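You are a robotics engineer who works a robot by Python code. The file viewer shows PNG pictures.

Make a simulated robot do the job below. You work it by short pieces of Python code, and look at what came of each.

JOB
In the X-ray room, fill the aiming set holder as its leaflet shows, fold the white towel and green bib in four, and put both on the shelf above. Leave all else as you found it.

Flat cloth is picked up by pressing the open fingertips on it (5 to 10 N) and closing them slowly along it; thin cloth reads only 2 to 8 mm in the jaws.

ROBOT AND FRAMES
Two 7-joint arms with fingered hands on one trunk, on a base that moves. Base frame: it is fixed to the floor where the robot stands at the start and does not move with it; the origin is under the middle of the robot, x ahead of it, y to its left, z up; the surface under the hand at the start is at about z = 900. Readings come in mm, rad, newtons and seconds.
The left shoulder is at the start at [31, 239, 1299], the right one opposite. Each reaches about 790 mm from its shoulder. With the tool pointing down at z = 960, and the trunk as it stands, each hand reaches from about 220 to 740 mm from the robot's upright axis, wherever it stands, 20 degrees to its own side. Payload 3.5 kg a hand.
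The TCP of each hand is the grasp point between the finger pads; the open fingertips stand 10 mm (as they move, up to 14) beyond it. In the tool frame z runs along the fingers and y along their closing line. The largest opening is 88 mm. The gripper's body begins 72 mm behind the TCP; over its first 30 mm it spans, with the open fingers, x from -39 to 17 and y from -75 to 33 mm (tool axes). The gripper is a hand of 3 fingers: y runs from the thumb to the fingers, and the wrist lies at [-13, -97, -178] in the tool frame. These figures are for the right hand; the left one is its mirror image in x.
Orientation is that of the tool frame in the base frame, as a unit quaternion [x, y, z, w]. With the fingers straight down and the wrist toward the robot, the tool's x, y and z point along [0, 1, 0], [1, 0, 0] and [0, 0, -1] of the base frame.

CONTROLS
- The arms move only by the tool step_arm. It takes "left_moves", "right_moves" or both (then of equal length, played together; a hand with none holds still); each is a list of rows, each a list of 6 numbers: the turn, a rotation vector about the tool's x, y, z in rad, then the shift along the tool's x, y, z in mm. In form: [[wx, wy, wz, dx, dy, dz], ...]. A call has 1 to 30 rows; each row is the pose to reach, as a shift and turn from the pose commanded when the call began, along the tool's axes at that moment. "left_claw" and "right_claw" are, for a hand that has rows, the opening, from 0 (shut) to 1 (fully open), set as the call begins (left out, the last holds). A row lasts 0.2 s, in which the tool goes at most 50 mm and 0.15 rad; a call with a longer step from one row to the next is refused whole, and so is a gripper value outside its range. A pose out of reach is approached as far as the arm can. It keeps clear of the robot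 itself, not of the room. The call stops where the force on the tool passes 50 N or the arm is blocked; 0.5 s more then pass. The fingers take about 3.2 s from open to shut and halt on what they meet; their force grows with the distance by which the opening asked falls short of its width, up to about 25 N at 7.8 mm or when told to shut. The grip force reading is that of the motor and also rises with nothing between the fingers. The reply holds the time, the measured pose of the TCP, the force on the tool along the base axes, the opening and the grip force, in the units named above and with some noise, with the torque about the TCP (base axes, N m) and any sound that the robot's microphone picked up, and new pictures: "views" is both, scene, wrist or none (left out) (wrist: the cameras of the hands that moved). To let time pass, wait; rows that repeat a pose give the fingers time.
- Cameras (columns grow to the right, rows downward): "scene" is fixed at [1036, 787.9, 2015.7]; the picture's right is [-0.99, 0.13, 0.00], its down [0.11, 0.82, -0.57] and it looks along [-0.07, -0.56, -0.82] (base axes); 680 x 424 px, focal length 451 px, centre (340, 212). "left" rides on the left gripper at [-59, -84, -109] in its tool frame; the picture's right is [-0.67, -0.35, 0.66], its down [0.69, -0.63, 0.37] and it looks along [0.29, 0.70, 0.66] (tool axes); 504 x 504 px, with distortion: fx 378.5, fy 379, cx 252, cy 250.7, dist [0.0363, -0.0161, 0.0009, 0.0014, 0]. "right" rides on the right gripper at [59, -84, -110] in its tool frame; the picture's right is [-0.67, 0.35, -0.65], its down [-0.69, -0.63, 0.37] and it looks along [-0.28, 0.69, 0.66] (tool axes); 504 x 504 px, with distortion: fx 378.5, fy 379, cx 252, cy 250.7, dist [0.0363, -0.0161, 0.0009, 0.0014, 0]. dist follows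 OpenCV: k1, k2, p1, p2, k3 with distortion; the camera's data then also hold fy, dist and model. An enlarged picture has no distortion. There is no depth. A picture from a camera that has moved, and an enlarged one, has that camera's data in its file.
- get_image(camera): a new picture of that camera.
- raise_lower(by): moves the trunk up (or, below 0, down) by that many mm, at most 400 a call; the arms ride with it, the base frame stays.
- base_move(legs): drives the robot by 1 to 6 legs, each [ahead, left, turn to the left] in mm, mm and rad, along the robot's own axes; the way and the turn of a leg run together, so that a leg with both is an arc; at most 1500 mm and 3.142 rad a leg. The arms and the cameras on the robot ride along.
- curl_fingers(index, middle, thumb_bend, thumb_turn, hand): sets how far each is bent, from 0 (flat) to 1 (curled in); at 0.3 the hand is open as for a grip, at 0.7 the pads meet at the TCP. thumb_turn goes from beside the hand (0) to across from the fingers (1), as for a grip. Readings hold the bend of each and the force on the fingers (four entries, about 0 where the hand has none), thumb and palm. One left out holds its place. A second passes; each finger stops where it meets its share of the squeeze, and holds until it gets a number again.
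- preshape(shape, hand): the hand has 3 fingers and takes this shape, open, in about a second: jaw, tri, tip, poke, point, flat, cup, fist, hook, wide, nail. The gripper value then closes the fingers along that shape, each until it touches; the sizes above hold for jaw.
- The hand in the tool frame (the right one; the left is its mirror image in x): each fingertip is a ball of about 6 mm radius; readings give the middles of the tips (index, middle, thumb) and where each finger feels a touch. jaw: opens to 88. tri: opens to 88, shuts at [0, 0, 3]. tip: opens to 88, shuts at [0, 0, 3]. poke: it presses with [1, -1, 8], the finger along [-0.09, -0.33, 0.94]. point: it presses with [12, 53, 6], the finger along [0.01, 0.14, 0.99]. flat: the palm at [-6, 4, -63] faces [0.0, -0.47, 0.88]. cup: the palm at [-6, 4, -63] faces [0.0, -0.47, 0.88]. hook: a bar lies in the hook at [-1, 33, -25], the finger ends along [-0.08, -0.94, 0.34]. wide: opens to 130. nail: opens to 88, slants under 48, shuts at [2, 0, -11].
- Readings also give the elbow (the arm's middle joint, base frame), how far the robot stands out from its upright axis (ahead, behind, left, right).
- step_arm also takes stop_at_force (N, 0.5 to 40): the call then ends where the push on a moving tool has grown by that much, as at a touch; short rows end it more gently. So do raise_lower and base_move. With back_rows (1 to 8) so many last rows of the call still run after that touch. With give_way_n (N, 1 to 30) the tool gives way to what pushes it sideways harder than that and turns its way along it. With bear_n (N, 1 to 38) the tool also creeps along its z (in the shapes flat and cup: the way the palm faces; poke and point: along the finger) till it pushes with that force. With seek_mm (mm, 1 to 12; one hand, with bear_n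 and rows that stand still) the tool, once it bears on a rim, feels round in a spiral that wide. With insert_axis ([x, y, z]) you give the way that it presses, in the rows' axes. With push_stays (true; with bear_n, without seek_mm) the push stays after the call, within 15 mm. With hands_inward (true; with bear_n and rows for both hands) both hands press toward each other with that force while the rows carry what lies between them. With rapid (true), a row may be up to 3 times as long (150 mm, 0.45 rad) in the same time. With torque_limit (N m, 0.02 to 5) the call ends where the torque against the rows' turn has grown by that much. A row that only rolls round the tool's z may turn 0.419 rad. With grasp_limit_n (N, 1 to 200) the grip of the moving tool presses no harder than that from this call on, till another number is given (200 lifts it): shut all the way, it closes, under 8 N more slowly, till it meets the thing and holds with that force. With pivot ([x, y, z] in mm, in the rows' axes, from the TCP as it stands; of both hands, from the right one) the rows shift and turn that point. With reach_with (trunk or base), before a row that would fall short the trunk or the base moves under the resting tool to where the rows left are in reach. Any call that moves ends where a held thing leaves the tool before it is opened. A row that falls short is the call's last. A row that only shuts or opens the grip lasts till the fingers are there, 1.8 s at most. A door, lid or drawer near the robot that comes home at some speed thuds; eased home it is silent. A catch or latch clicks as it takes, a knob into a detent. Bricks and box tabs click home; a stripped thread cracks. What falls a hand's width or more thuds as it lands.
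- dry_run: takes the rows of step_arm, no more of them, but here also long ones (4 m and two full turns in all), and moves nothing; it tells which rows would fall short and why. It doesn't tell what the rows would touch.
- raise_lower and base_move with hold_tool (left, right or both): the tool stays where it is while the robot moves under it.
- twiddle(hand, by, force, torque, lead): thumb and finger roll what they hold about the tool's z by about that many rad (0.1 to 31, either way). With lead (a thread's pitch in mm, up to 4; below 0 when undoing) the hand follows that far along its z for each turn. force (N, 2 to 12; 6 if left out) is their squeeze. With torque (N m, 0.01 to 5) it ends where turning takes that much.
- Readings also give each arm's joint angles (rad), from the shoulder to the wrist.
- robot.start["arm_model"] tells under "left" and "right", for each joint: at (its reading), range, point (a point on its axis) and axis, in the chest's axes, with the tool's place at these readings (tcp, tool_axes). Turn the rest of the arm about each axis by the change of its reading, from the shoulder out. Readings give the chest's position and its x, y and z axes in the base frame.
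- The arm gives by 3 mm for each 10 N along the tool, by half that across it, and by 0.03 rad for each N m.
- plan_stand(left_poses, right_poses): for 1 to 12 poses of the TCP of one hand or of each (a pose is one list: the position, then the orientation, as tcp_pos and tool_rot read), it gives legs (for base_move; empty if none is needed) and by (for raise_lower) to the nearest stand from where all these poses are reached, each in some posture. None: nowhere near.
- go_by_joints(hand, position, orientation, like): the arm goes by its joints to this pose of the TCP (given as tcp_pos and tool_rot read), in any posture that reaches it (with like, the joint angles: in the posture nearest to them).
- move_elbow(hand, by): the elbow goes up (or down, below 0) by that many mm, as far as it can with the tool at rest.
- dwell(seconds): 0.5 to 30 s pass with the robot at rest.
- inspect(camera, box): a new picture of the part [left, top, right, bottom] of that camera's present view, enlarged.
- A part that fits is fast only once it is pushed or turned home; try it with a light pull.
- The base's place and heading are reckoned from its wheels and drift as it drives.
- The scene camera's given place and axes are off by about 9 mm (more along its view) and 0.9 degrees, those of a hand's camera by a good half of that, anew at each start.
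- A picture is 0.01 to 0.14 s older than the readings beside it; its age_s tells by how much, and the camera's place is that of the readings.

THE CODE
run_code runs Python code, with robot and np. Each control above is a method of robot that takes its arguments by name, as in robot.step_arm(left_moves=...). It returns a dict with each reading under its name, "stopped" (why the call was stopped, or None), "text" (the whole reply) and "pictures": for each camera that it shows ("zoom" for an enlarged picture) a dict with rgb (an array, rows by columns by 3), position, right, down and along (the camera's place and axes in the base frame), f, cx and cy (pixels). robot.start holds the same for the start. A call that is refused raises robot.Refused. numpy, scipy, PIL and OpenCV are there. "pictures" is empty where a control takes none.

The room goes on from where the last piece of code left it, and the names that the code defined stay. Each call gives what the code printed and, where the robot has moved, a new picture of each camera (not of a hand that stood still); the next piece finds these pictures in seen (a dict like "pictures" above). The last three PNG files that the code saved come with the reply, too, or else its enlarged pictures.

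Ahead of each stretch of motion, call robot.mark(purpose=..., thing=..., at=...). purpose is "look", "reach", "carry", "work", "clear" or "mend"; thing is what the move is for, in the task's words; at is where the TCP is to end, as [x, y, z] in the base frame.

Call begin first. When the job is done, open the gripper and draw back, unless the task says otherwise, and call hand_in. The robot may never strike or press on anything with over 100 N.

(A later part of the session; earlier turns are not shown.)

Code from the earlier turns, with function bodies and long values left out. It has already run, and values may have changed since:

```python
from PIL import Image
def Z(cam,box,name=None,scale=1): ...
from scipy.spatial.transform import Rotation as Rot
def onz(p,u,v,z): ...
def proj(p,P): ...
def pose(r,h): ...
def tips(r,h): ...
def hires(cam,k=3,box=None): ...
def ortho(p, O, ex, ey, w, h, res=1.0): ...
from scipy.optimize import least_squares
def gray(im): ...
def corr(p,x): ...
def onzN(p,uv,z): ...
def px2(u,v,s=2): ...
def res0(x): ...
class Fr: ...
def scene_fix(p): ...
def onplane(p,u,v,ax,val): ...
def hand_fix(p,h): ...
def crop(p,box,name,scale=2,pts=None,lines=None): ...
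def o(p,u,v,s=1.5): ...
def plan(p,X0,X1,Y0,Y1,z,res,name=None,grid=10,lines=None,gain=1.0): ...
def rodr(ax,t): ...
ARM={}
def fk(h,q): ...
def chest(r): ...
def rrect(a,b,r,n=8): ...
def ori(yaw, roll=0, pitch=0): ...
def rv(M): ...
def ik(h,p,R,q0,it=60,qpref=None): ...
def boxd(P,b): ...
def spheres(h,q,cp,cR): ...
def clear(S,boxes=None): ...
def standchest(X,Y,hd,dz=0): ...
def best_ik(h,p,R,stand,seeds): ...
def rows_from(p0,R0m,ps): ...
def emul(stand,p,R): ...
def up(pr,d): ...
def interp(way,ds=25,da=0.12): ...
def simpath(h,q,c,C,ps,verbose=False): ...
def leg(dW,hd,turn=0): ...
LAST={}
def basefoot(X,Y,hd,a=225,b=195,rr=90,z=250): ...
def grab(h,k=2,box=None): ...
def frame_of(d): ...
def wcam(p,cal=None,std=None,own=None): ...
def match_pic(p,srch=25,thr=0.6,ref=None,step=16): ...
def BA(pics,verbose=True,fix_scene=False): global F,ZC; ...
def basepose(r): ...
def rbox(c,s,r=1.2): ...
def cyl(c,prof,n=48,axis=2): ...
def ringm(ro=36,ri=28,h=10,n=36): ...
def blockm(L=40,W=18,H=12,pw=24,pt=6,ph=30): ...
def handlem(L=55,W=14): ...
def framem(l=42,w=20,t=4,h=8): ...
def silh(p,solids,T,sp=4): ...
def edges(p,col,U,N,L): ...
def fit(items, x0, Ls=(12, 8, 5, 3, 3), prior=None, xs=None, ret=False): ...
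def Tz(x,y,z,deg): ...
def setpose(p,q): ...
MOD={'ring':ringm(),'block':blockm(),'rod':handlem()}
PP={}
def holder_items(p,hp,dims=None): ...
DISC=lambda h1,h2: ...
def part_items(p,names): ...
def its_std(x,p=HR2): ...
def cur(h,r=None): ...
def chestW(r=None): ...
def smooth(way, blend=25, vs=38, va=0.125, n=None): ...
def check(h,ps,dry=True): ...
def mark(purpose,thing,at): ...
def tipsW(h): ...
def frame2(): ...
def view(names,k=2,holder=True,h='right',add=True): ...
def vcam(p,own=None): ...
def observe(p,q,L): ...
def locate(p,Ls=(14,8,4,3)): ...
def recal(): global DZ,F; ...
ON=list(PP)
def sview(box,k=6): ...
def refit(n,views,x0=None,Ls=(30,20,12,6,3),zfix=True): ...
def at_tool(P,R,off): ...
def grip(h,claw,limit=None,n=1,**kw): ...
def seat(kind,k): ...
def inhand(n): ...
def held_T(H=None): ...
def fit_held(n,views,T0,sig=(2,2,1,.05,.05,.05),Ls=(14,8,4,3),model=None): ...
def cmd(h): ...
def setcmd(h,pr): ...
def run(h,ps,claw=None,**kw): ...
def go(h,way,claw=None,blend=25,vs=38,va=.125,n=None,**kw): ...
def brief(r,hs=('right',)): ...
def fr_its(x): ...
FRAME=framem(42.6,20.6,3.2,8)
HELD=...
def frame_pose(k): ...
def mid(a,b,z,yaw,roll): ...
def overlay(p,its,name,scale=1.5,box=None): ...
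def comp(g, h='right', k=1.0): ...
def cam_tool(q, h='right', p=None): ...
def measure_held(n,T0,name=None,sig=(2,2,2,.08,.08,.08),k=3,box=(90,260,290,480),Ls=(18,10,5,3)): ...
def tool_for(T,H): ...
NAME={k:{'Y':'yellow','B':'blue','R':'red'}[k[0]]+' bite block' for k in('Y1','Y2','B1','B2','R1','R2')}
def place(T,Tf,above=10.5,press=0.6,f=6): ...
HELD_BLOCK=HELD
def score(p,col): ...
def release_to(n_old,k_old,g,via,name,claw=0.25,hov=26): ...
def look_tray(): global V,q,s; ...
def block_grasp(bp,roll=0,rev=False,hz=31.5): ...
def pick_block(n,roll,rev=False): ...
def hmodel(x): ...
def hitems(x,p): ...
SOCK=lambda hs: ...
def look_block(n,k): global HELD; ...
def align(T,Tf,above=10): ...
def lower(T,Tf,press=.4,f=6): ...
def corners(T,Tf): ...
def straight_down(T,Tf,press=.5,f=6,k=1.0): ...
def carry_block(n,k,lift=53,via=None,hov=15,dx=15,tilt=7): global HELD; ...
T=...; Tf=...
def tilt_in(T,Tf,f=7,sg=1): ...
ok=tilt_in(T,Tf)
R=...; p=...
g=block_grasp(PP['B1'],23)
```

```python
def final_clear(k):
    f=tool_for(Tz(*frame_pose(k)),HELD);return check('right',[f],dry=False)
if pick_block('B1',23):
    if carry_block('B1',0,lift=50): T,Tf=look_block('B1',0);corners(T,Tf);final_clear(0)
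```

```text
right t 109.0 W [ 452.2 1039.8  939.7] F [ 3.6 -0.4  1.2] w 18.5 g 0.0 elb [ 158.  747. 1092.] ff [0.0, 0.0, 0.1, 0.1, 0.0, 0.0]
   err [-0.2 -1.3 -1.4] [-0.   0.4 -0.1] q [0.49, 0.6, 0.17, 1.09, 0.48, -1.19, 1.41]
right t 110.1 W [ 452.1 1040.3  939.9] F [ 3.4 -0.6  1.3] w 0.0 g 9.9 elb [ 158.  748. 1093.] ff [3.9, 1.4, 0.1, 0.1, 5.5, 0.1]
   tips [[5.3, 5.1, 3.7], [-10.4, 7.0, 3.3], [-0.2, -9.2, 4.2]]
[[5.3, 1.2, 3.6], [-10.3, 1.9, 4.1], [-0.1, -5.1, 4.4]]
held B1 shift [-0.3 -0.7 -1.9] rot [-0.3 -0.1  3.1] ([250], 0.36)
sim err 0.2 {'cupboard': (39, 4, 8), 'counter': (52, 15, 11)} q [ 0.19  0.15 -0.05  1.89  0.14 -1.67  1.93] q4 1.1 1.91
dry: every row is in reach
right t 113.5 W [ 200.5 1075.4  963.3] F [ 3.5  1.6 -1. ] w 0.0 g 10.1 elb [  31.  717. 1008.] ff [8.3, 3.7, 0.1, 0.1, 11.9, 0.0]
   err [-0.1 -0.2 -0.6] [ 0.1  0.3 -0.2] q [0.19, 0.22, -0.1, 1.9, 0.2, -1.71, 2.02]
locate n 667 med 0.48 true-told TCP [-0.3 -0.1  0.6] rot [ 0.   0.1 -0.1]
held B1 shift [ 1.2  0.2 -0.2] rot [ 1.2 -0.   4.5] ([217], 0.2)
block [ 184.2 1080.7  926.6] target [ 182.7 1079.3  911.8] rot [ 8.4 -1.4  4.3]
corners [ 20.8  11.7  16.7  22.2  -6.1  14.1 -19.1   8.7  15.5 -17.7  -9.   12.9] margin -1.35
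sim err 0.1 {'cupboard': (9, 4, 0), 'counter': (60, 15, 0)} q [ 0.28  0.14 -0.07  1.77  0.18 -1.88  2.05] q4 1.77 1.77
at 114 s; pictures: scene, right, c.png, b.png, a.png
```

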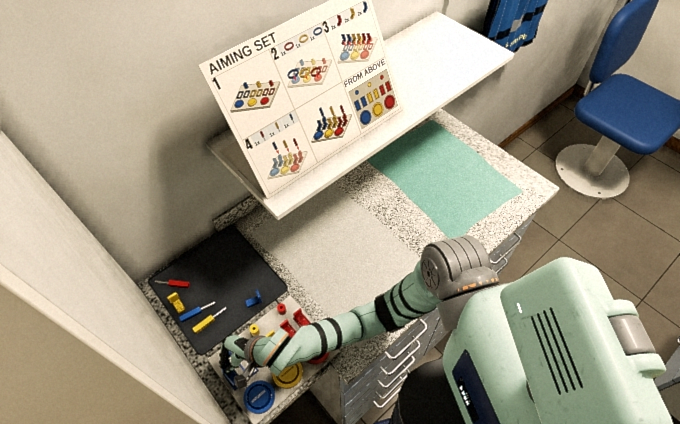

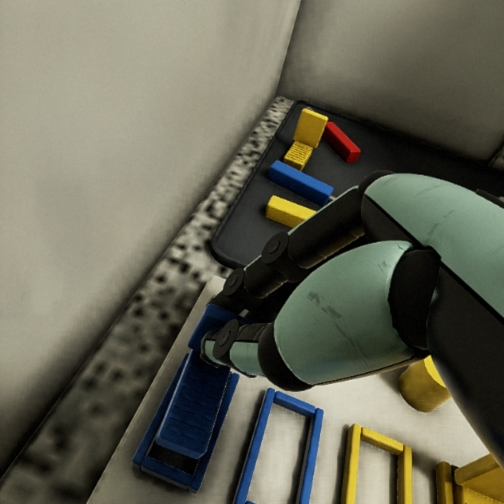

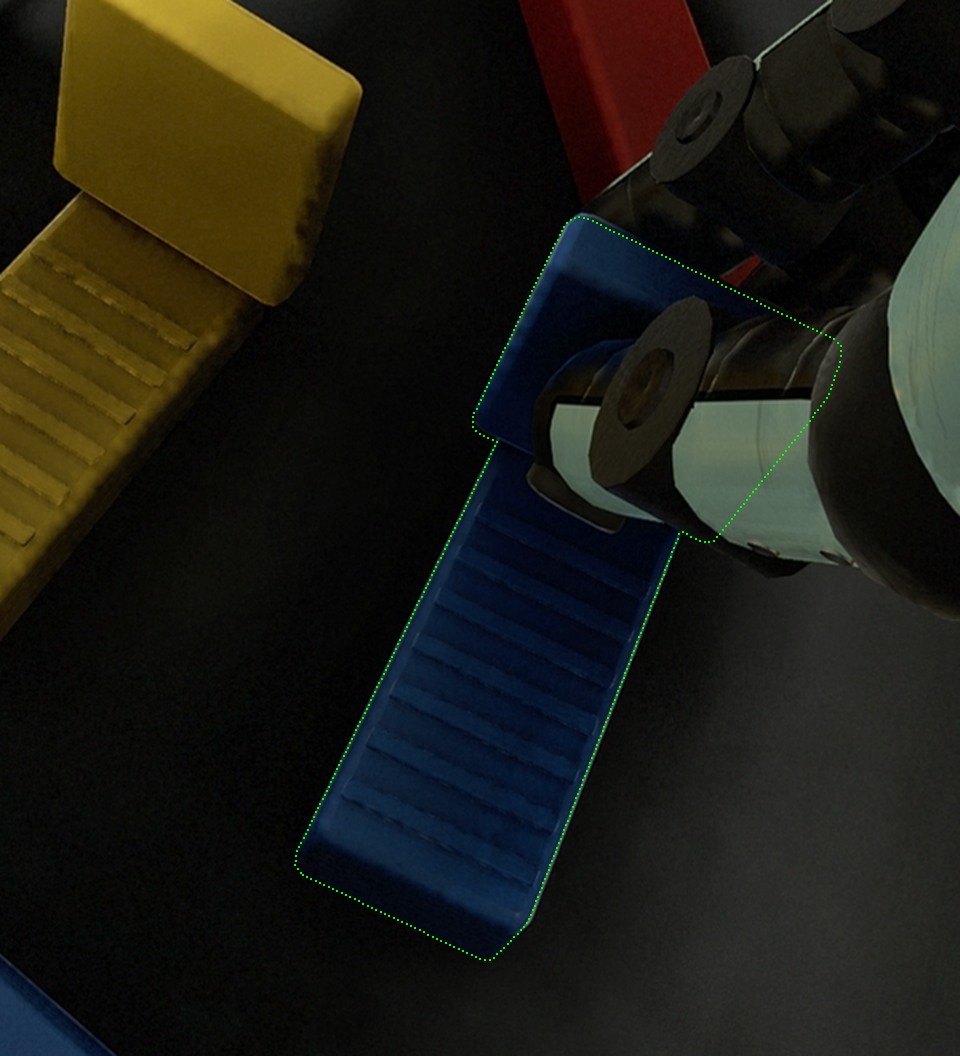

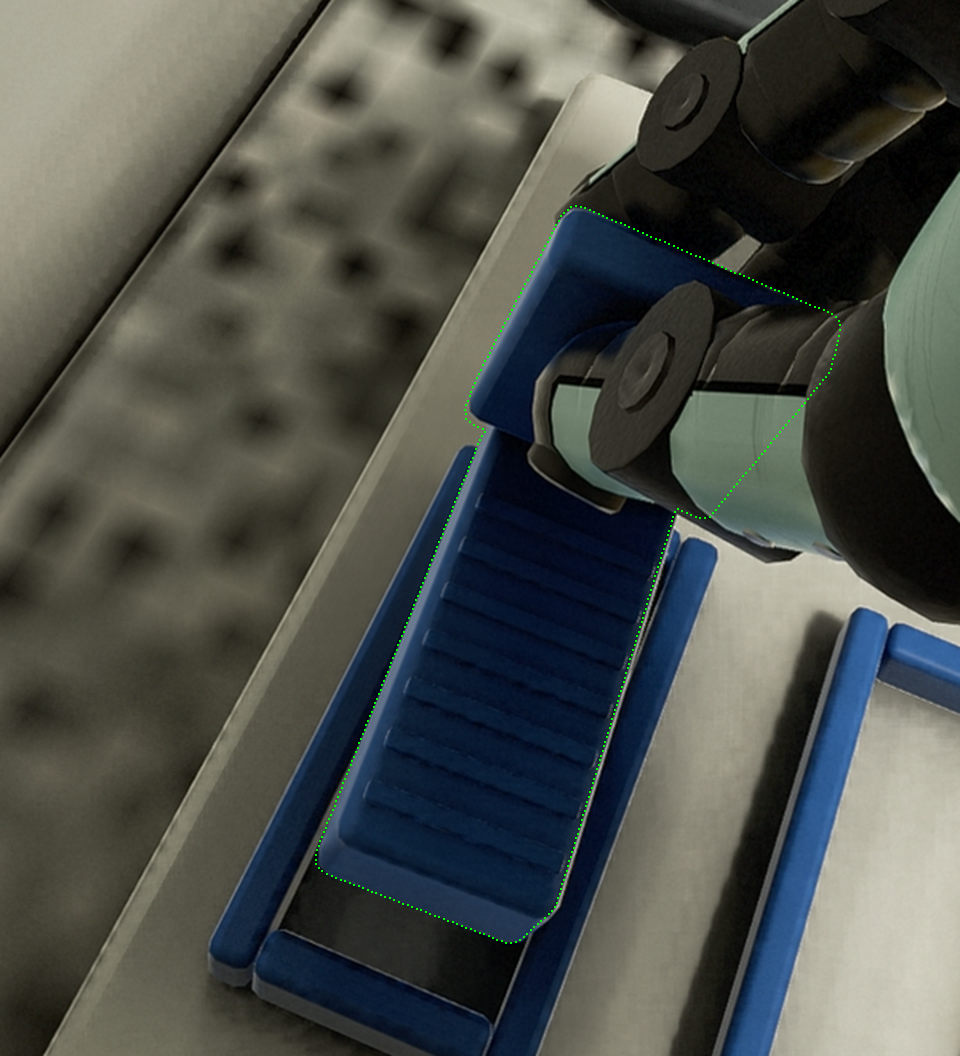

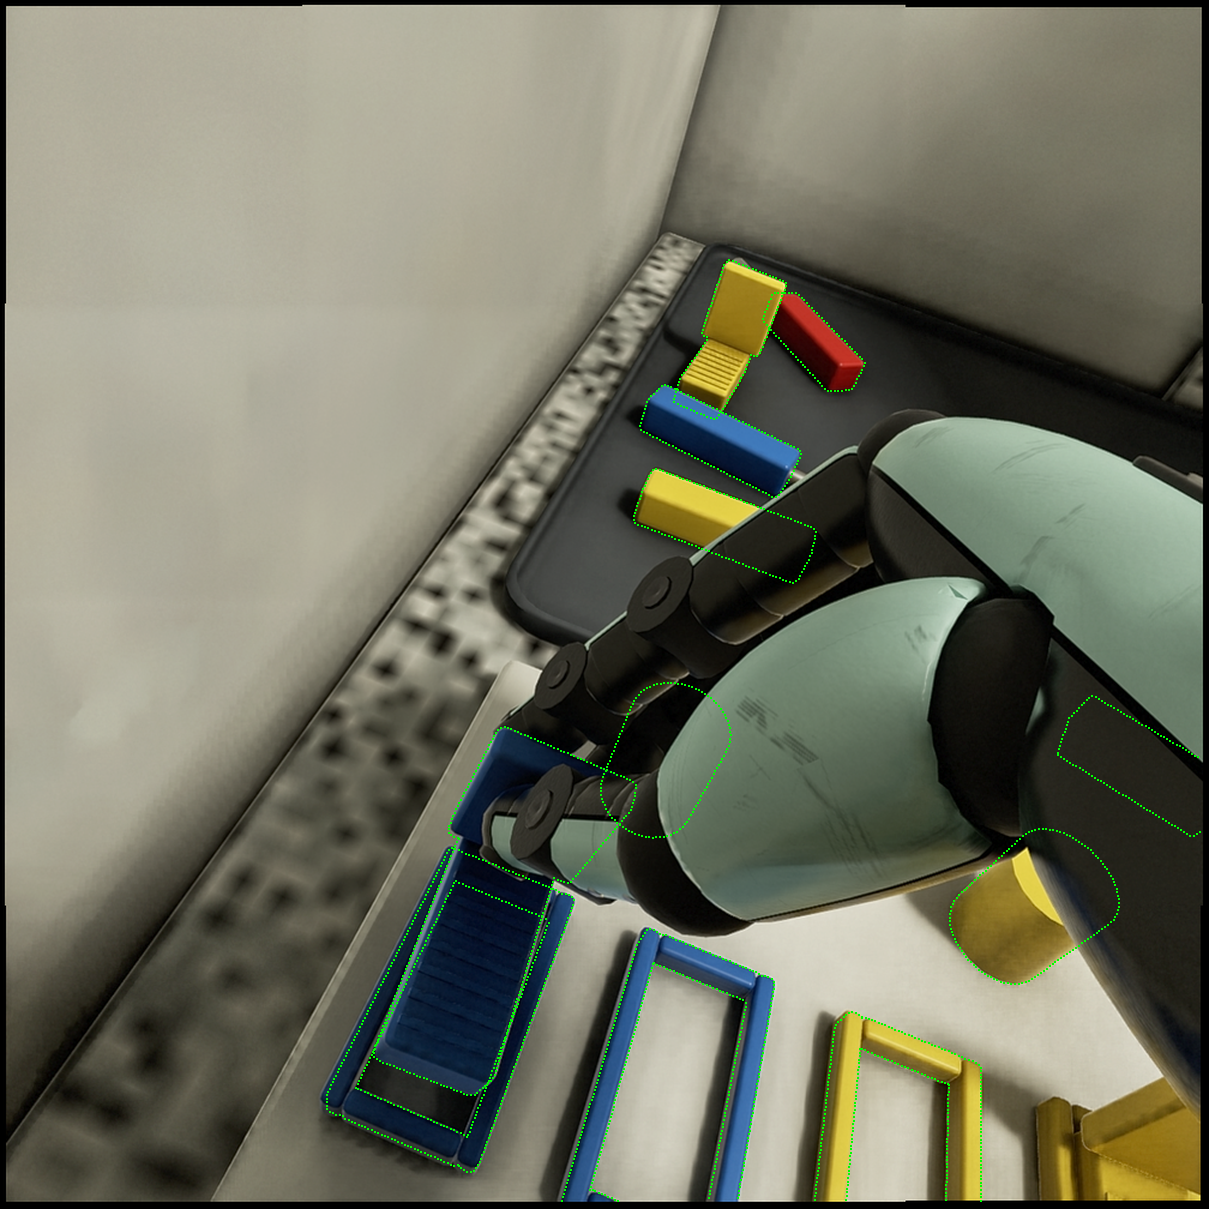

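```python
def depth_fix(T,hz_known):
    tc=np.array(LAST['r']['right_touch'],float);m=((tc[0]*.67+tc[1]*.33)+tc[2])/2
    b=HELD[0].T@(m-HELD[1]);cam=np.array([59,-84,-110.]);d=HELD[0].T@(HELD[1]+HELD[0]@[5,0,15]-cam);d/=np.linalg.norm(d)
    # moving the block by s along the ray changes b by -s*d
    w=np.array([1/.5**2,1/.4**2]);e=np.array([b[0]-17,b[2]-hz_known]);dd=d[[0,2]];s=(w*dd*e).sum()/((w*dd*dd).sum()+1/1.2**2)
    print('pinch in block',b,'shift along ray',s.round(2));return T[0],T[1]+T[0]@d*s
def tilt_in(T,Tf,f=7,sg=1,end=0):
    pc,Rc=cmd('right');ps=[]
    for x_,y_,z_,ro in [(0,1.2,12.5,8),(0,1.2,11,8),(0,1.2,9.3,8),(0,.8,7.8,8),(0,-.6,7.2,8),(0,-1,6.2,7),(0,-.5,4,4),(0,0,1.5,max(1,end)),(0,0,-.4+end*.16,end)]:
        Rb=Tf[0]@Rot.from_euler('x',ro*sg,degrees=True).as_matrix();tb=Tf[1]+Tf[0]@[x_,y_*sg,z_]
        dR=Rb@T[0].T;ps.append((tb+dR@(pc-T[1]),dR@Rc))
    r=run('right',ps,stop_at_force=f);d=cur('right')[0]-ps[-1][0];Z('right',[90,260,330,500],'c.png',1.5);return d[2]<2.2
T2=depth_fix(T,31.0);print(T2[1])
ok=tilt_in(T2,Tf,end=2);print(ok)
```

```text
pinch in block [16.1  1.7 34.6] shift along ray -3.39
[ 182.6 1080.6  929.7]
STOPPED: stopped in row 7 (right hand): the force on the tool changed by as much as was asked; the commanded pose now lies on the row's line, as far along as the tool got
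right t 115.5 W [ 201.4 1072.4  954.2] F [2.7 1.6 4. ] w 0.0 g 10.0 elb [  32.  722. 1009.] ff [8.7, 3.5, 0.1, 0.1, 12.1, 0.0]
  > stopped in row 7 (right hand): the force on the tool changed by as much as was asked; the commanded pose now lies on the row's line, as far along as the tool got
   err [ 0.2 -4.4  8.3] [ 5.3  0.2 -0.1] q [0.21, 0.21, -0.11, 1.86, 0.21, -1.78, 2.11]
False
at 116 s; pictures: scene, right, c.png
```

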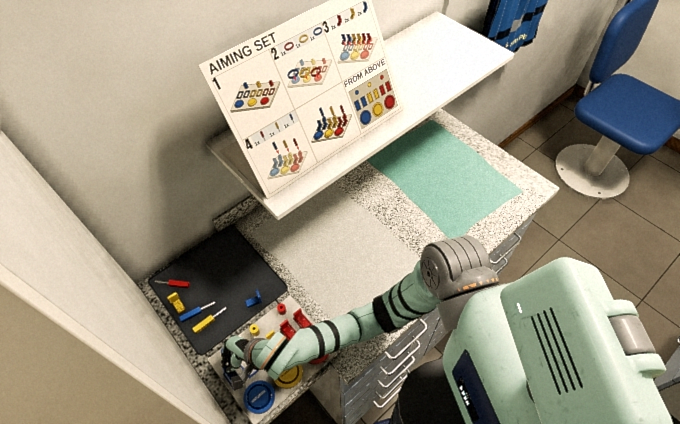

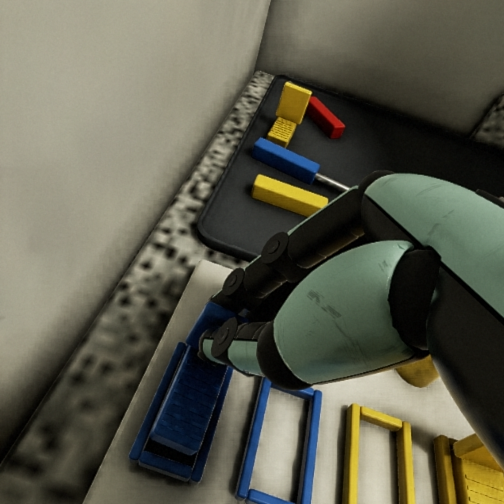

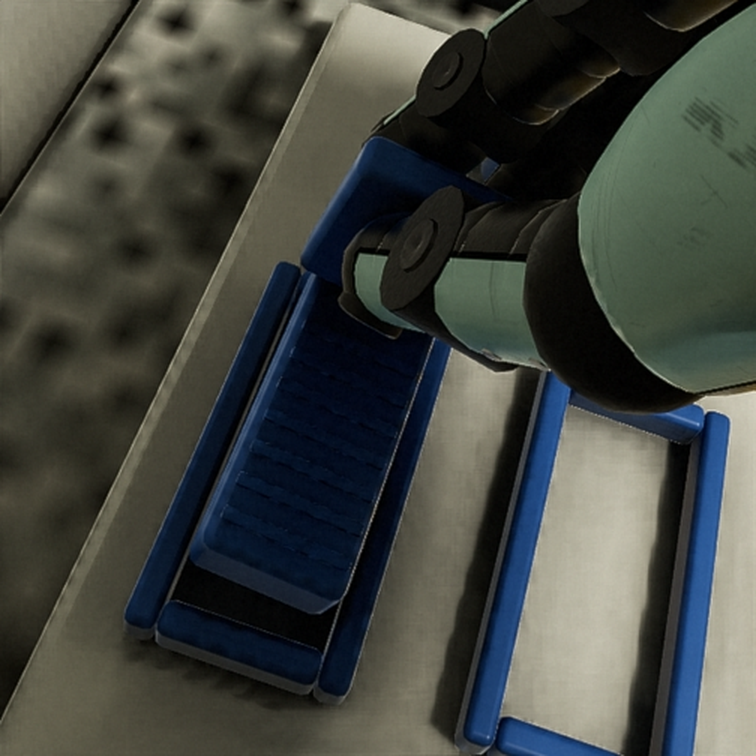

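```python
T,Tf=look_block('B1',0);corners(T,Tf);T2=depth_fix(T,31.0);corners(T2,Tf);print(LAST['r']['right_touch'])
p=hires('right',6,(110,290,270,500));im=(255*(p['rgb']/255.)**.5).astype(np.uint8);Image.fromarray(im).save('c.png')
```

```text
locate n 706 med 0.66 true-told TCP [-0.1 -0.4 -1.4] rot [-0.5 -0.3  0. ]
held B1 shift [-3.2  0.4 19. ] rot [  3.5 -16.8   1.4] ([154], 0.39)
block [ 181.6 1077.9  934.7] target [ 182.7 1079.3  911.8] rot [ 10.1 -17.1   2.8]
corners [ 17.4   7.9  30.4  18.7  -9.8  27.4 -20.8   7.   18.5 -19.5 -10.7  15.5] margin -0.4
pinch in block [22.8 -1.5  9.6] shift along ray 20.11
corners [ 26.4   7.   12.4  27.7 -10.7   9.4 -11.8   6.1   0.5 -10.5 -11.6  -2.4] margin -6.41
[[6.6, 1.1, 4.2], [-9.4, 3.1, 3.7], [1.8, -3.6, 3.4]]
at 116 s; pictures: b.png, a.png, c.png
```

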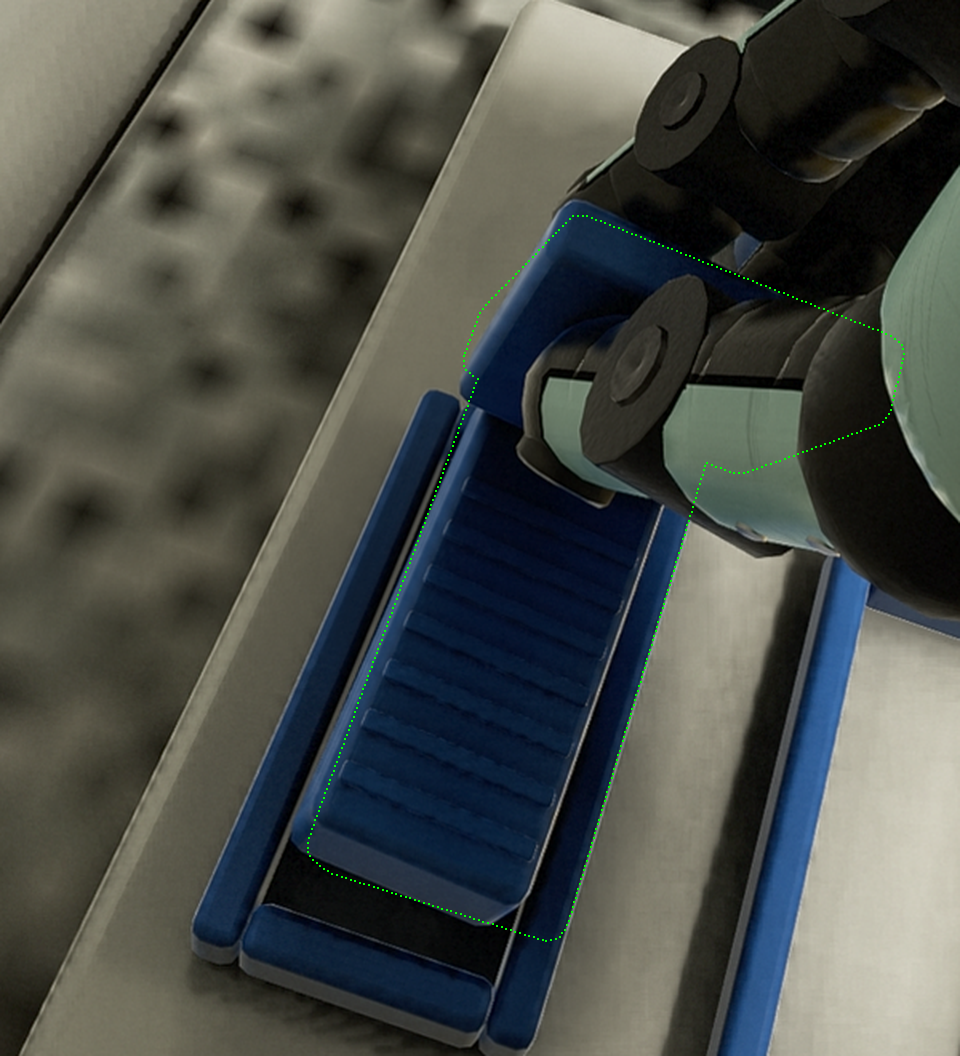

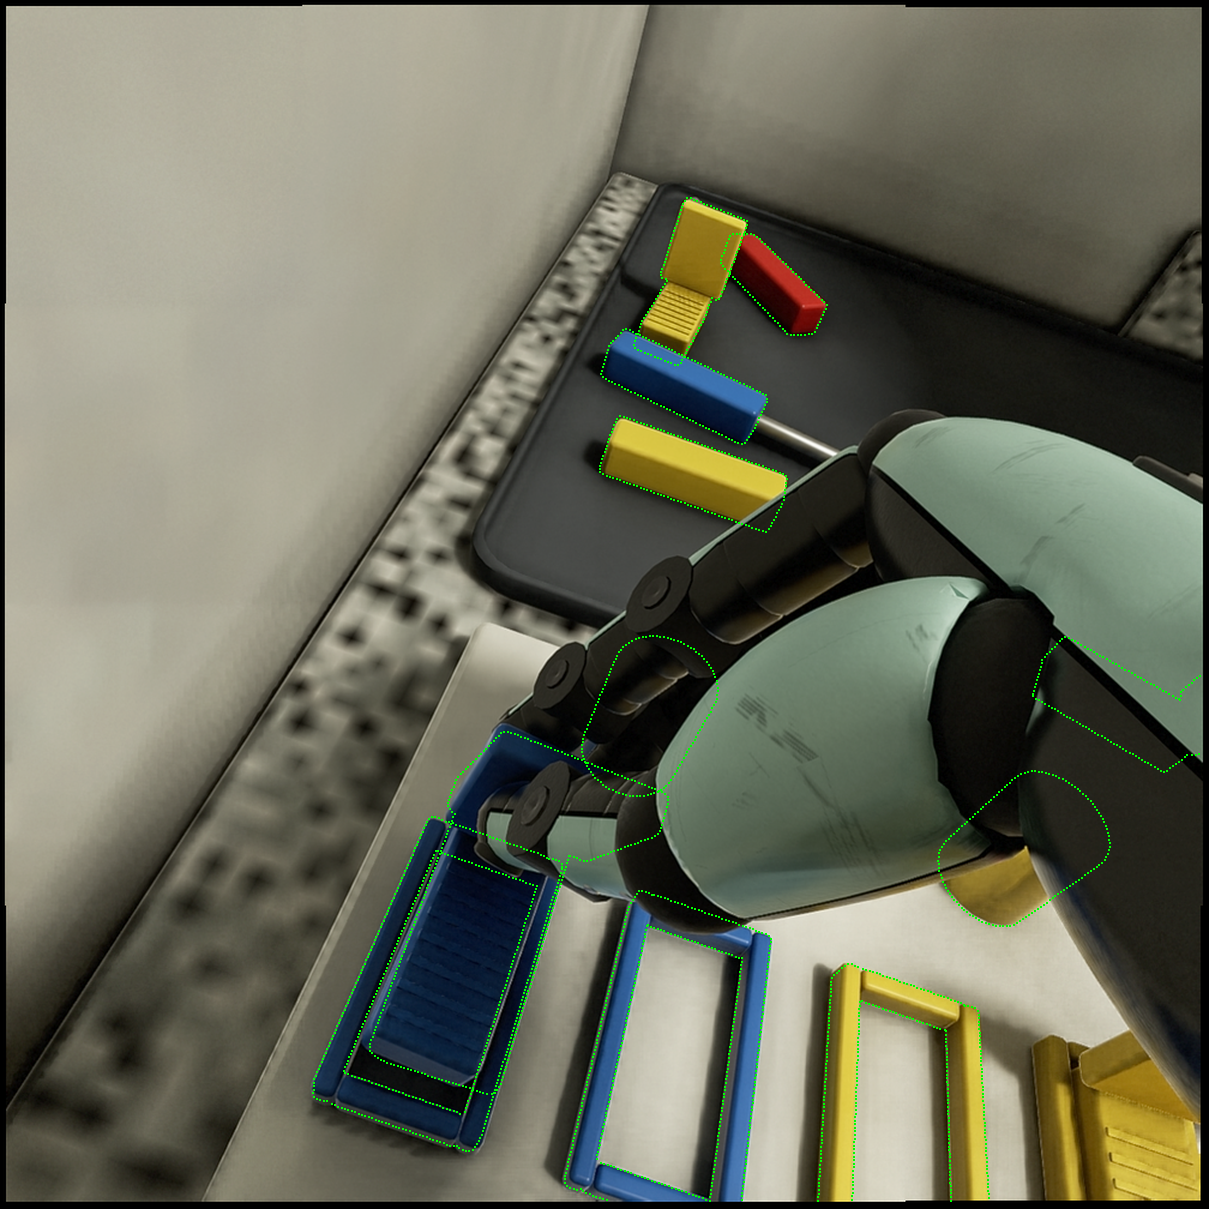

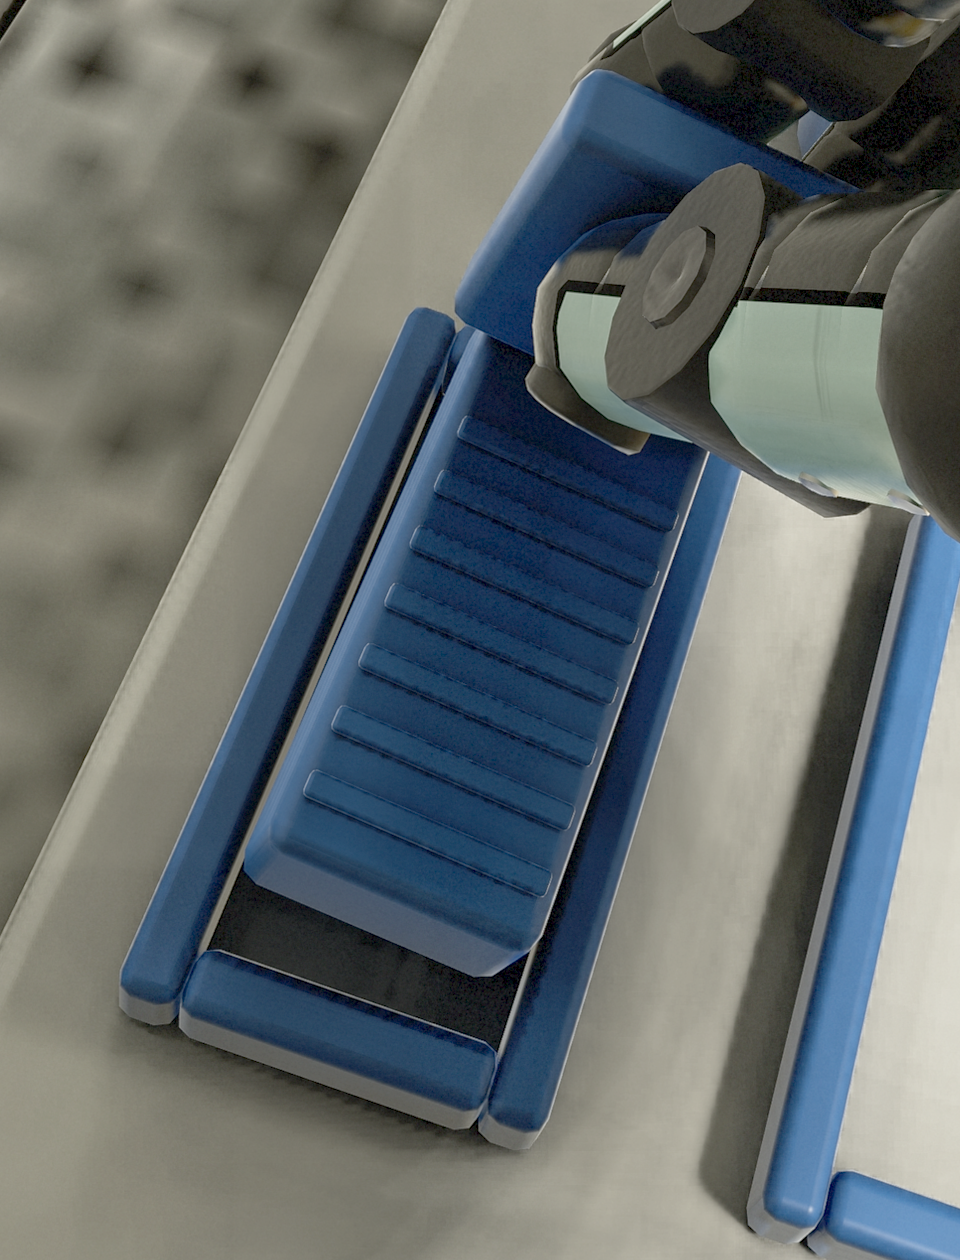

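```python
p['tool']=pose(LAST['r'],'right');qd=vcam(p);pt,Rt=cur('right')
def in_frame(q,R,t):
    o_=dict(q);o_['position']=R.T@(q['position']-t)
    for k in('right','down','along'): o_[k]=R.T@q[k]
    return o_
qt=in_frame(qd,Rt,pt)
qy=in_frame(dict(qt,f=378.5*3,cx=(252-90)*3,cy=(250.7-260)*3),*HELD_BLOCK)
for uv in [(430,450),(406,490),(383,533),(360,576),(334,622),(305,670),(277,718),(566,560),(523,648),(437,838)]: print(onz(qy,*px2(*uv,1.6),12.6),end=' ')
xs_=-15+4*np.arange(7)
Lp=[(307,785),(335,718),(362,657),(389,595),(414,540),(437,483),(461,428)];Rp=[(549,886),(572,817),(594,752),(615,692),(635,632),(655,574),(676,520)]
print()
```

```text
[ 7.7  8.1 12.6] [ 3.6  8.3 12.6] [-0.4  8.2 12.6] [-4.3  8.1 12.6] [-8.4  8.1 12.6] [-12.6   8.3  12.6] [-16.5   8.4  12.6] [ 7.7 -7.5 12.6] [-0.8 -7.4 12.6] [-16.7  -7.6  12.6]
at 116 s; pictures: none, as the robot has not moved
```

```python
xs_=-16.5+4.03*np.arange(7)
P3=np.array([[x_,7.9,12.6] for x_ in xs_]+[[x_,-7.9,12.6] for x_ in xs_]+[[-19.4,8.4,.5],[-19.4,-8.4,.5],[19.4,11.4,41.5],[14.5,11.5,12.6]])
U2=np.array(Lp+Rp+[(250,878),(488,974),(594,72),(458,305)],float)
tc=np.array(LAST['r']['right_touch']);tm=((tc[0]*.67+tc[1]*.33)+tc[2])/2
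H0=(np.array(HELD_BLOCK[0]),np.array(HELD_BLOCK[1]))
def Hx(x): return Rot.from_rotvec(x[3:]).as_matrix()@H0[0],H0[1]+x[:3]
for wt in (0,1):
    def res(x):
        R_,t_=Hx(x);b=R_.T@(tm-t_);return np.r_[((proj(qt,P3@R_.T+t_)-U2)/3).ravel(),wt*(b[0]-17)/.5,wt*(b[2]-31)/.5]
    so=least_squares(res,[-12,0,-3,0,-.4,0]);H=Hx(so.x);T=(Rt@H[0],pt+Rt@H[1])
    print(wt,np.abs(so.fun).mean(),'pinch',H[0].T@(tm-H[1]),'block',T[1],np.degrees(rv(T[0]@Tf[0].T)));corners(T,Tf)
print('frame corners',[onz(qd,*uv,919.6)-Tf[1] for uv in [(213,952),(494,1048),(420,310),(140,990),(525,1118)]])
overlay(qd,[(None,'b',MOD['block'],T),(None,'b',FRAME,Tf)],'a.png',1)
```

```text
0 0.6748265825616708 pinch [17.6  0.8 30.9] block [ 185.2 1080.   920. ] [ 8.9 -3.5 -1. ]
corners [ 22.6   9.1  10.8  22.4  -8.6   8.  -17.3  10.    8.4 -17.6  -7.8   5.7] margin -1.28
1 0.6973450375100179 pinch [17.5  0.8 31.1] block [ 185.2 1080.   919.9] [ 8.9 -3.3 -1. ]
corners [ 22.6   9.1  10.6  22.4  -8.6   7.9 -17.3  10.    8.4 -17.6  -7.8   5.6] margin -1.3
frame corners [array([-21.5,   9.4,   7.8]), array([-21.4,  -9. ,   7.8]), array([24.1, 13.6,  7.8]), array([-24.7,  12.7,   7.8]), array([-24.4, -12.1,   7.8])]
at 116 s; pictures: a.png
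```

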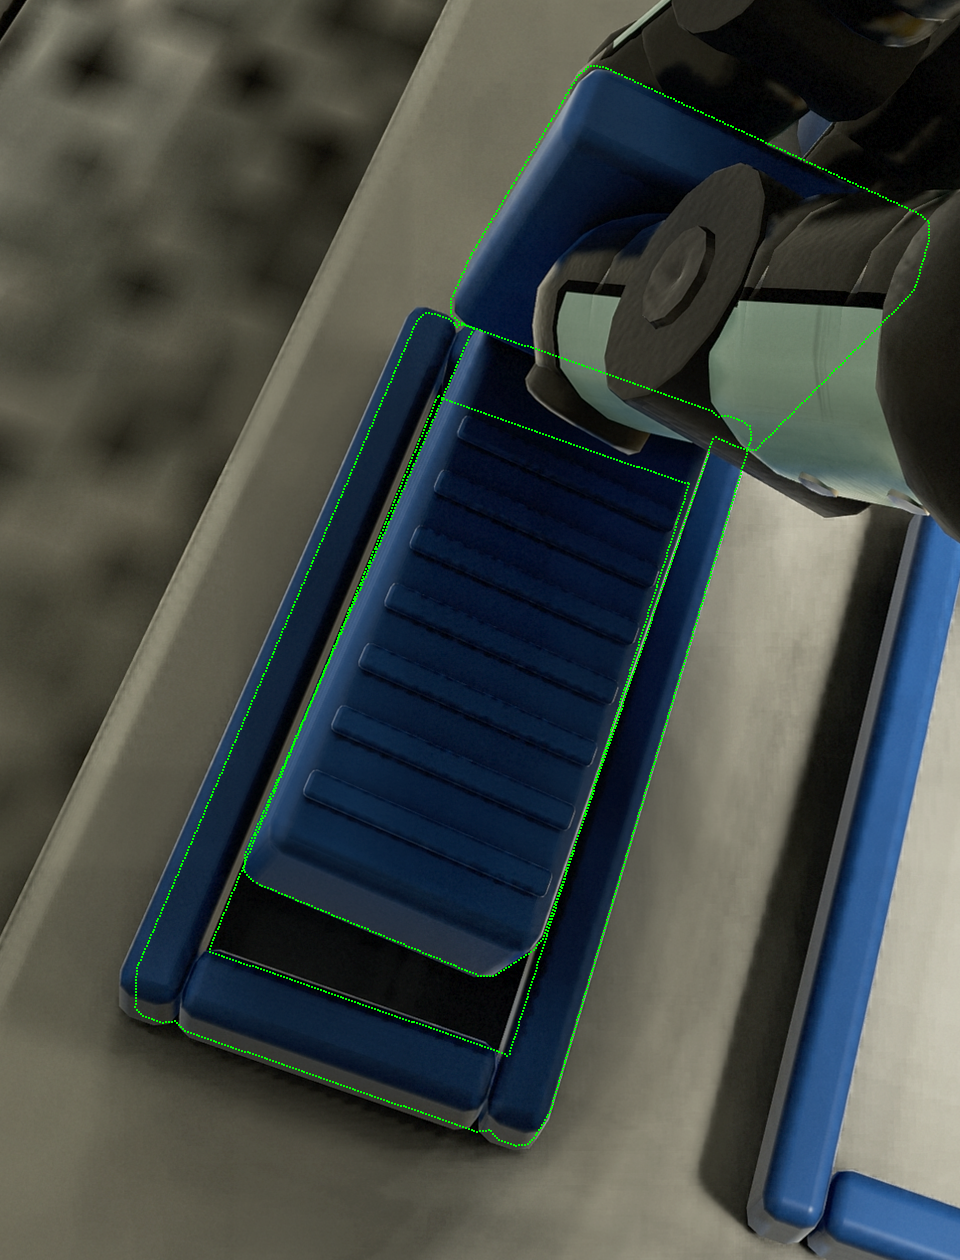

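```python
def path_in(T,Tf,pts,f=7):
    pc,Rc=cmd('right');ps=[]
    for x_,y_,z_,ro,pi in pts:
        Rb=Tf[0]@Rot.from_euler('xy',[ro,pi],degrees=True).as_matrix();tb=Tf[1]+Tf[0]@[x_,y_,z_]
        dR=Rb@T[0].T;ps.append((tb+dR@(pc-T[1]),dR@Rc))
    r=run('right',ps,stop_at_force=f);d=cur('right')[0]-ps[-1][0]
    p=Z('right',[90,260,330,500]);Image.fromarray((255*(p['rgb']/255.)**.6).astype(np.uint8)).resize((900,900),Image.LANCZOS).save('c.png');return d[2]<2.2
HELD=H;mark('mend',NAME['B1'],cur('right')[0]+[-2,4,-8])
ok=path_in(T,Tf,[(2,.7,10.2,8.5,-3),(-.3,.7,10,8.5,-3),(-.6,.6,9.2,8.5,-2.5),(-.5,.5,8,8,-2),(-.4,-.2,7,8,-1.5),(-.2,-.5,6,7,-1),(0,-.1,4,4,0),(0,.3,1.5,2,0),(0,.3,-.1,2,0)]);print(ok)
```

```text
STOPPED: stopped in row 8 (right hand): the force on the tool changed by as much as was asked; the commanded pose now lies on the row's line, as far along as the tool got
right t 117.5 W [ 200.  1073.2  953.7] F [2.3 1.  0.9] w 0.0 g 9.7 elb [  31.  728. 1010.] ff [8.7, 3.7, 0.0, 0.0, 12.1, 0.0]
  > stopped in row 8 (right hand): the force on the tool changed by as much as was asked; the commanded pose now lies on the row's line, as far along as the tool got
   err [-0.9 -3.2  8.1] [ 5.4 -1.3  0.2] q [0.23, 0.2, -0.08, 1.86, 0.26, -1.81, 2.07]
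False
at 118 s; pictures: scene, c.png
```

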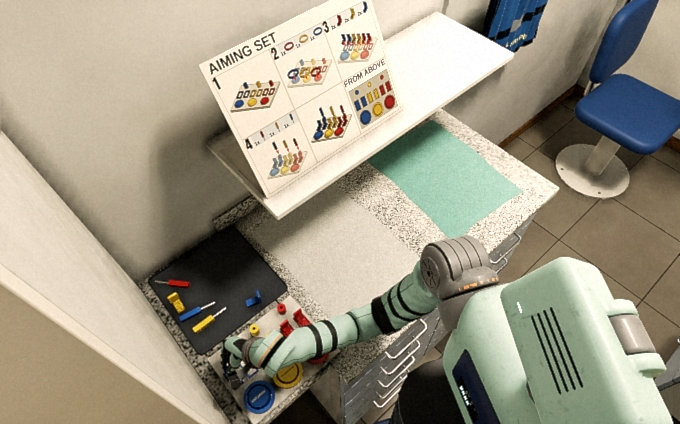

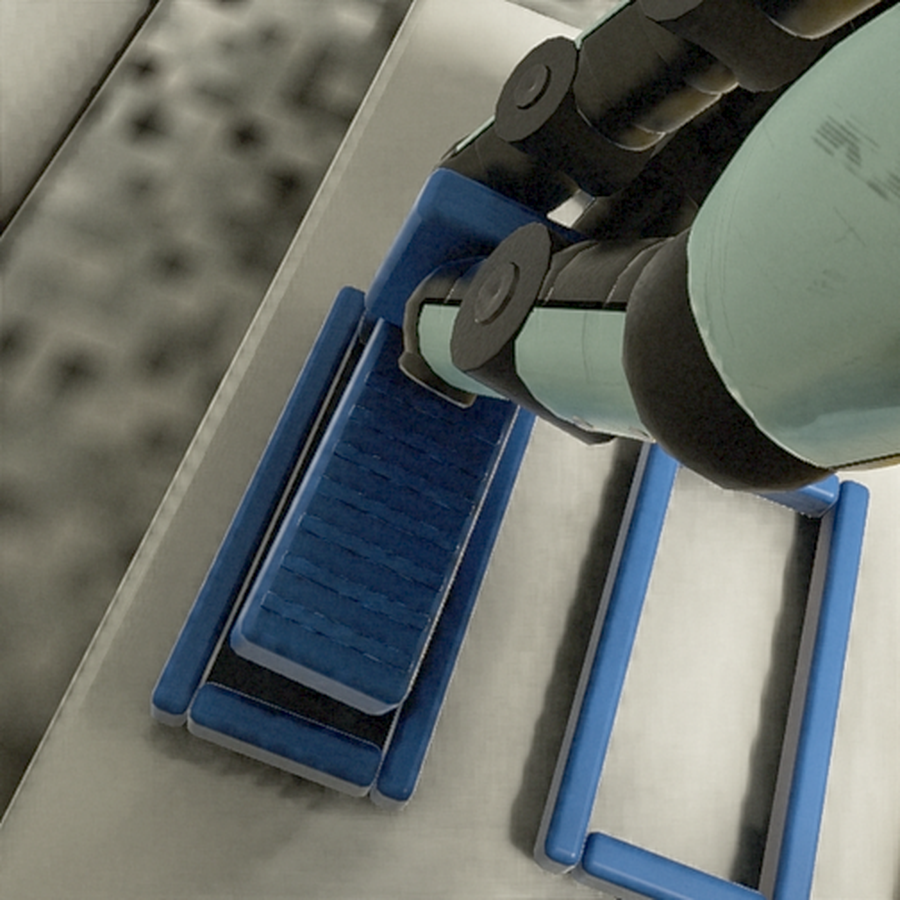

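```python
def closeup(name='c.png',box=(110,290,270,500)):
    global qd,qt,pt,Rt
    p=hires('right',6,box);im=(255*(p['rgb']/255.)**.5).astype(np.uint8);Image.fromarray(im).save(name)
    p['tool']=pose(LAST['r'],'right');qd=vcam(p);pt,Rt=cur('right');qt=in_frame(qd,Rt,pt)
qt_prev=qt;H_prev=H
closeup();print(LAST['r']['right_touch'],LAST['r']['right_fingertips'])
```

```text
[[6.8, 1.1, 4.1], [-8.7, 3.3, 3.9], [1.7, -5.2, 3.2]] [[6.6, 4.2, 4.3], [-8.4, 6.7, 3.1], [2.3, -9.3, 2.9]]
at 118 s; pictures: c.png
```

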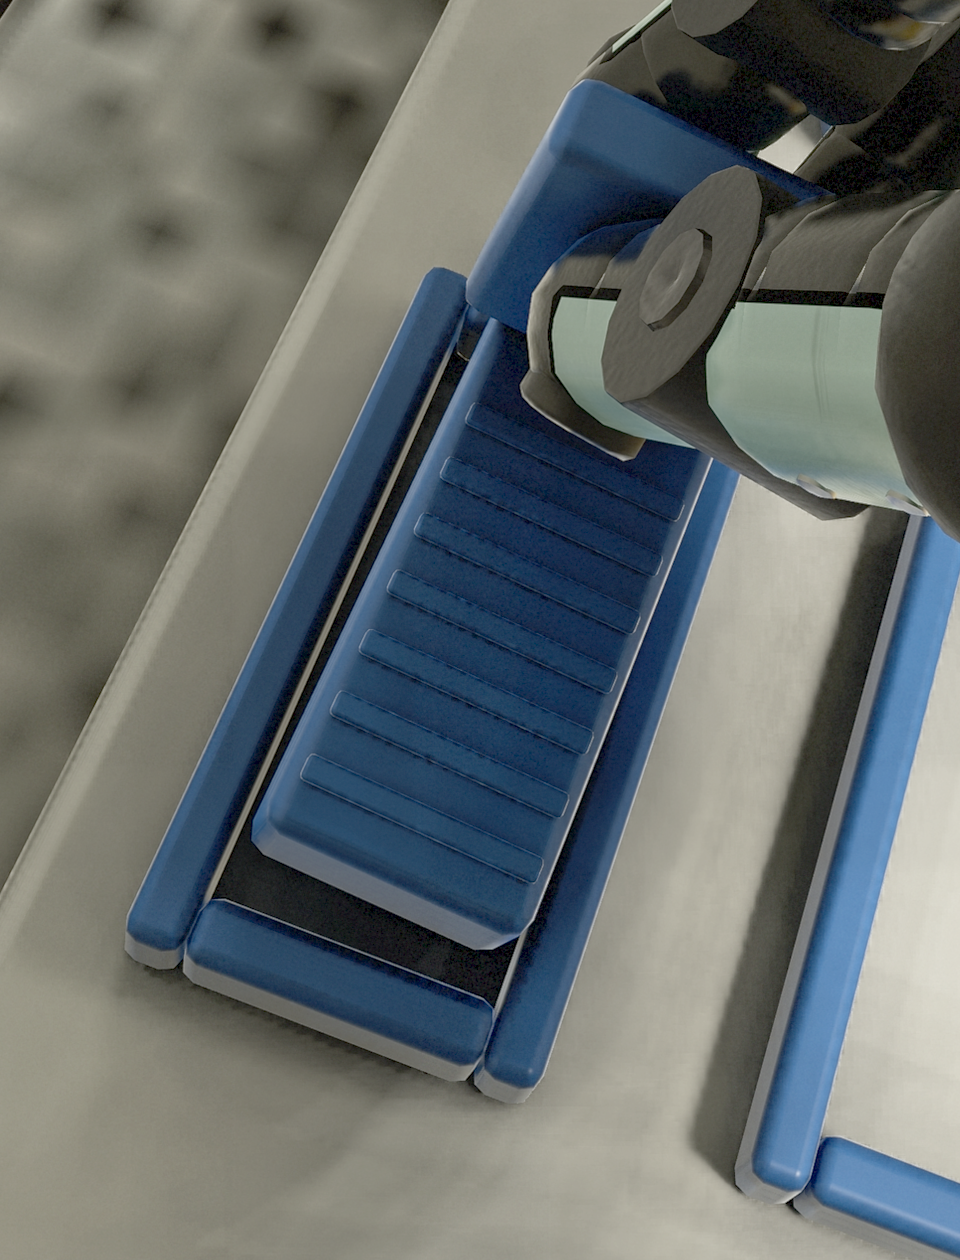

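```python
def pnp(Lp,Rp,others,H0,hz=31):
    U2=np.array(Lp+Rp+others,float)
    tc=np.array(LAST['r']['right_touch']);tm=((tc[0]*.67+tc[1]*.33)+tc[2])/2
    def Hx(x): return Rot.from_rotvec(x[3:]).as_matrix()@H0[0],H0[1]+x[:3]
    def res(x):
        R_,t_=Hx(x);b=R_.T@(tm-t_);return np.r_[((proj(qt,P3@R_.T+t_)-U2)/3).ravel(),(b[0]-17.3)/.7,(b[2]-hz)/.7]
    so=least_squares(res,np.zeros(6));H=Hx(so.x);T=(Rt@H[0],pt+Rt@H[1])
    print(np.abs(so.fun).mean(),'in-hand change',so.x[:3],np.degrees(so.x[3:]),'pinch',H[0].T@(tm-H[1]),'block',T[1],np.degrees(rv(T[0]@Tf[0].T)));corners(T,Tf)
    return H,T
H,T=pnp([(304,768),(334,704),(363,643),(391,582),(418,526),(444,470),(469,415)],[(540,873),(565,806),(590,742),(614,683),(638,623),(660,566),(682,512)],[(257,846),(482,946),(584,82),(470,300)],H_prev)
print('frame corners',[onz(qd,*uv,919.6)-Tf[1] for uv in [(213,901),(490,1006),(436,270),(143,937),(524,1075)]])
```

```text
0.6507830121240767 in-hand change [-0.6  2.3  1. ] [-5.  -1.   0.1] pinch [17.1  1.  31.4] block [ 184.7 1079.2  918.5] [ 5.8 -5.7 -1.8]
corners [ 22.2   8.1   9.6  21.7  -9.8   7.7 -17.6   9.5   5.7 -18.1  -8.4   3.8] margin -0.86
frame corners [array([-21.6,   9.7,   7.8]), array([-21.5,  -9. ,   7.8]), array([24. , 13.6,  7.8]), array([-24.9,  12.7,   7.8]), array([-24.4, -12.5,   7.8])]
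at 118 s; pictures: none, as the robot has not moved
```

```python
H_prev=H;p,R=cmd('right')
r=run('right',[(p+[0,0,2.5],R),(p+[-.7,.3,3],R),(p+[-1.2,.5,2.6],R)])
closeup();print(LAST['r']['right_touch'])
```

```text
right t 118.5 W [ 198.7 1073.8  955.2] F [ 2.1  0.7 -1. ] w 0.0 g 10.0 elb [  37.  727. 1012.] ff [8.6, 3.1, 0.1, 0.0, 11.8, 0.0]
   err [-0.1  0.1 -1.1] [-0.1 -0.1 -0. ] q [0.23, 0.22, -0.1, 1.86, 0.28, -1.84, 2.1]
[[6.7, 1.5, 4.2], [-9.1, 2.3, 2.5], [2.1, -5.6, 3.5]]
at 119 s; pictures: scene, c.png
```

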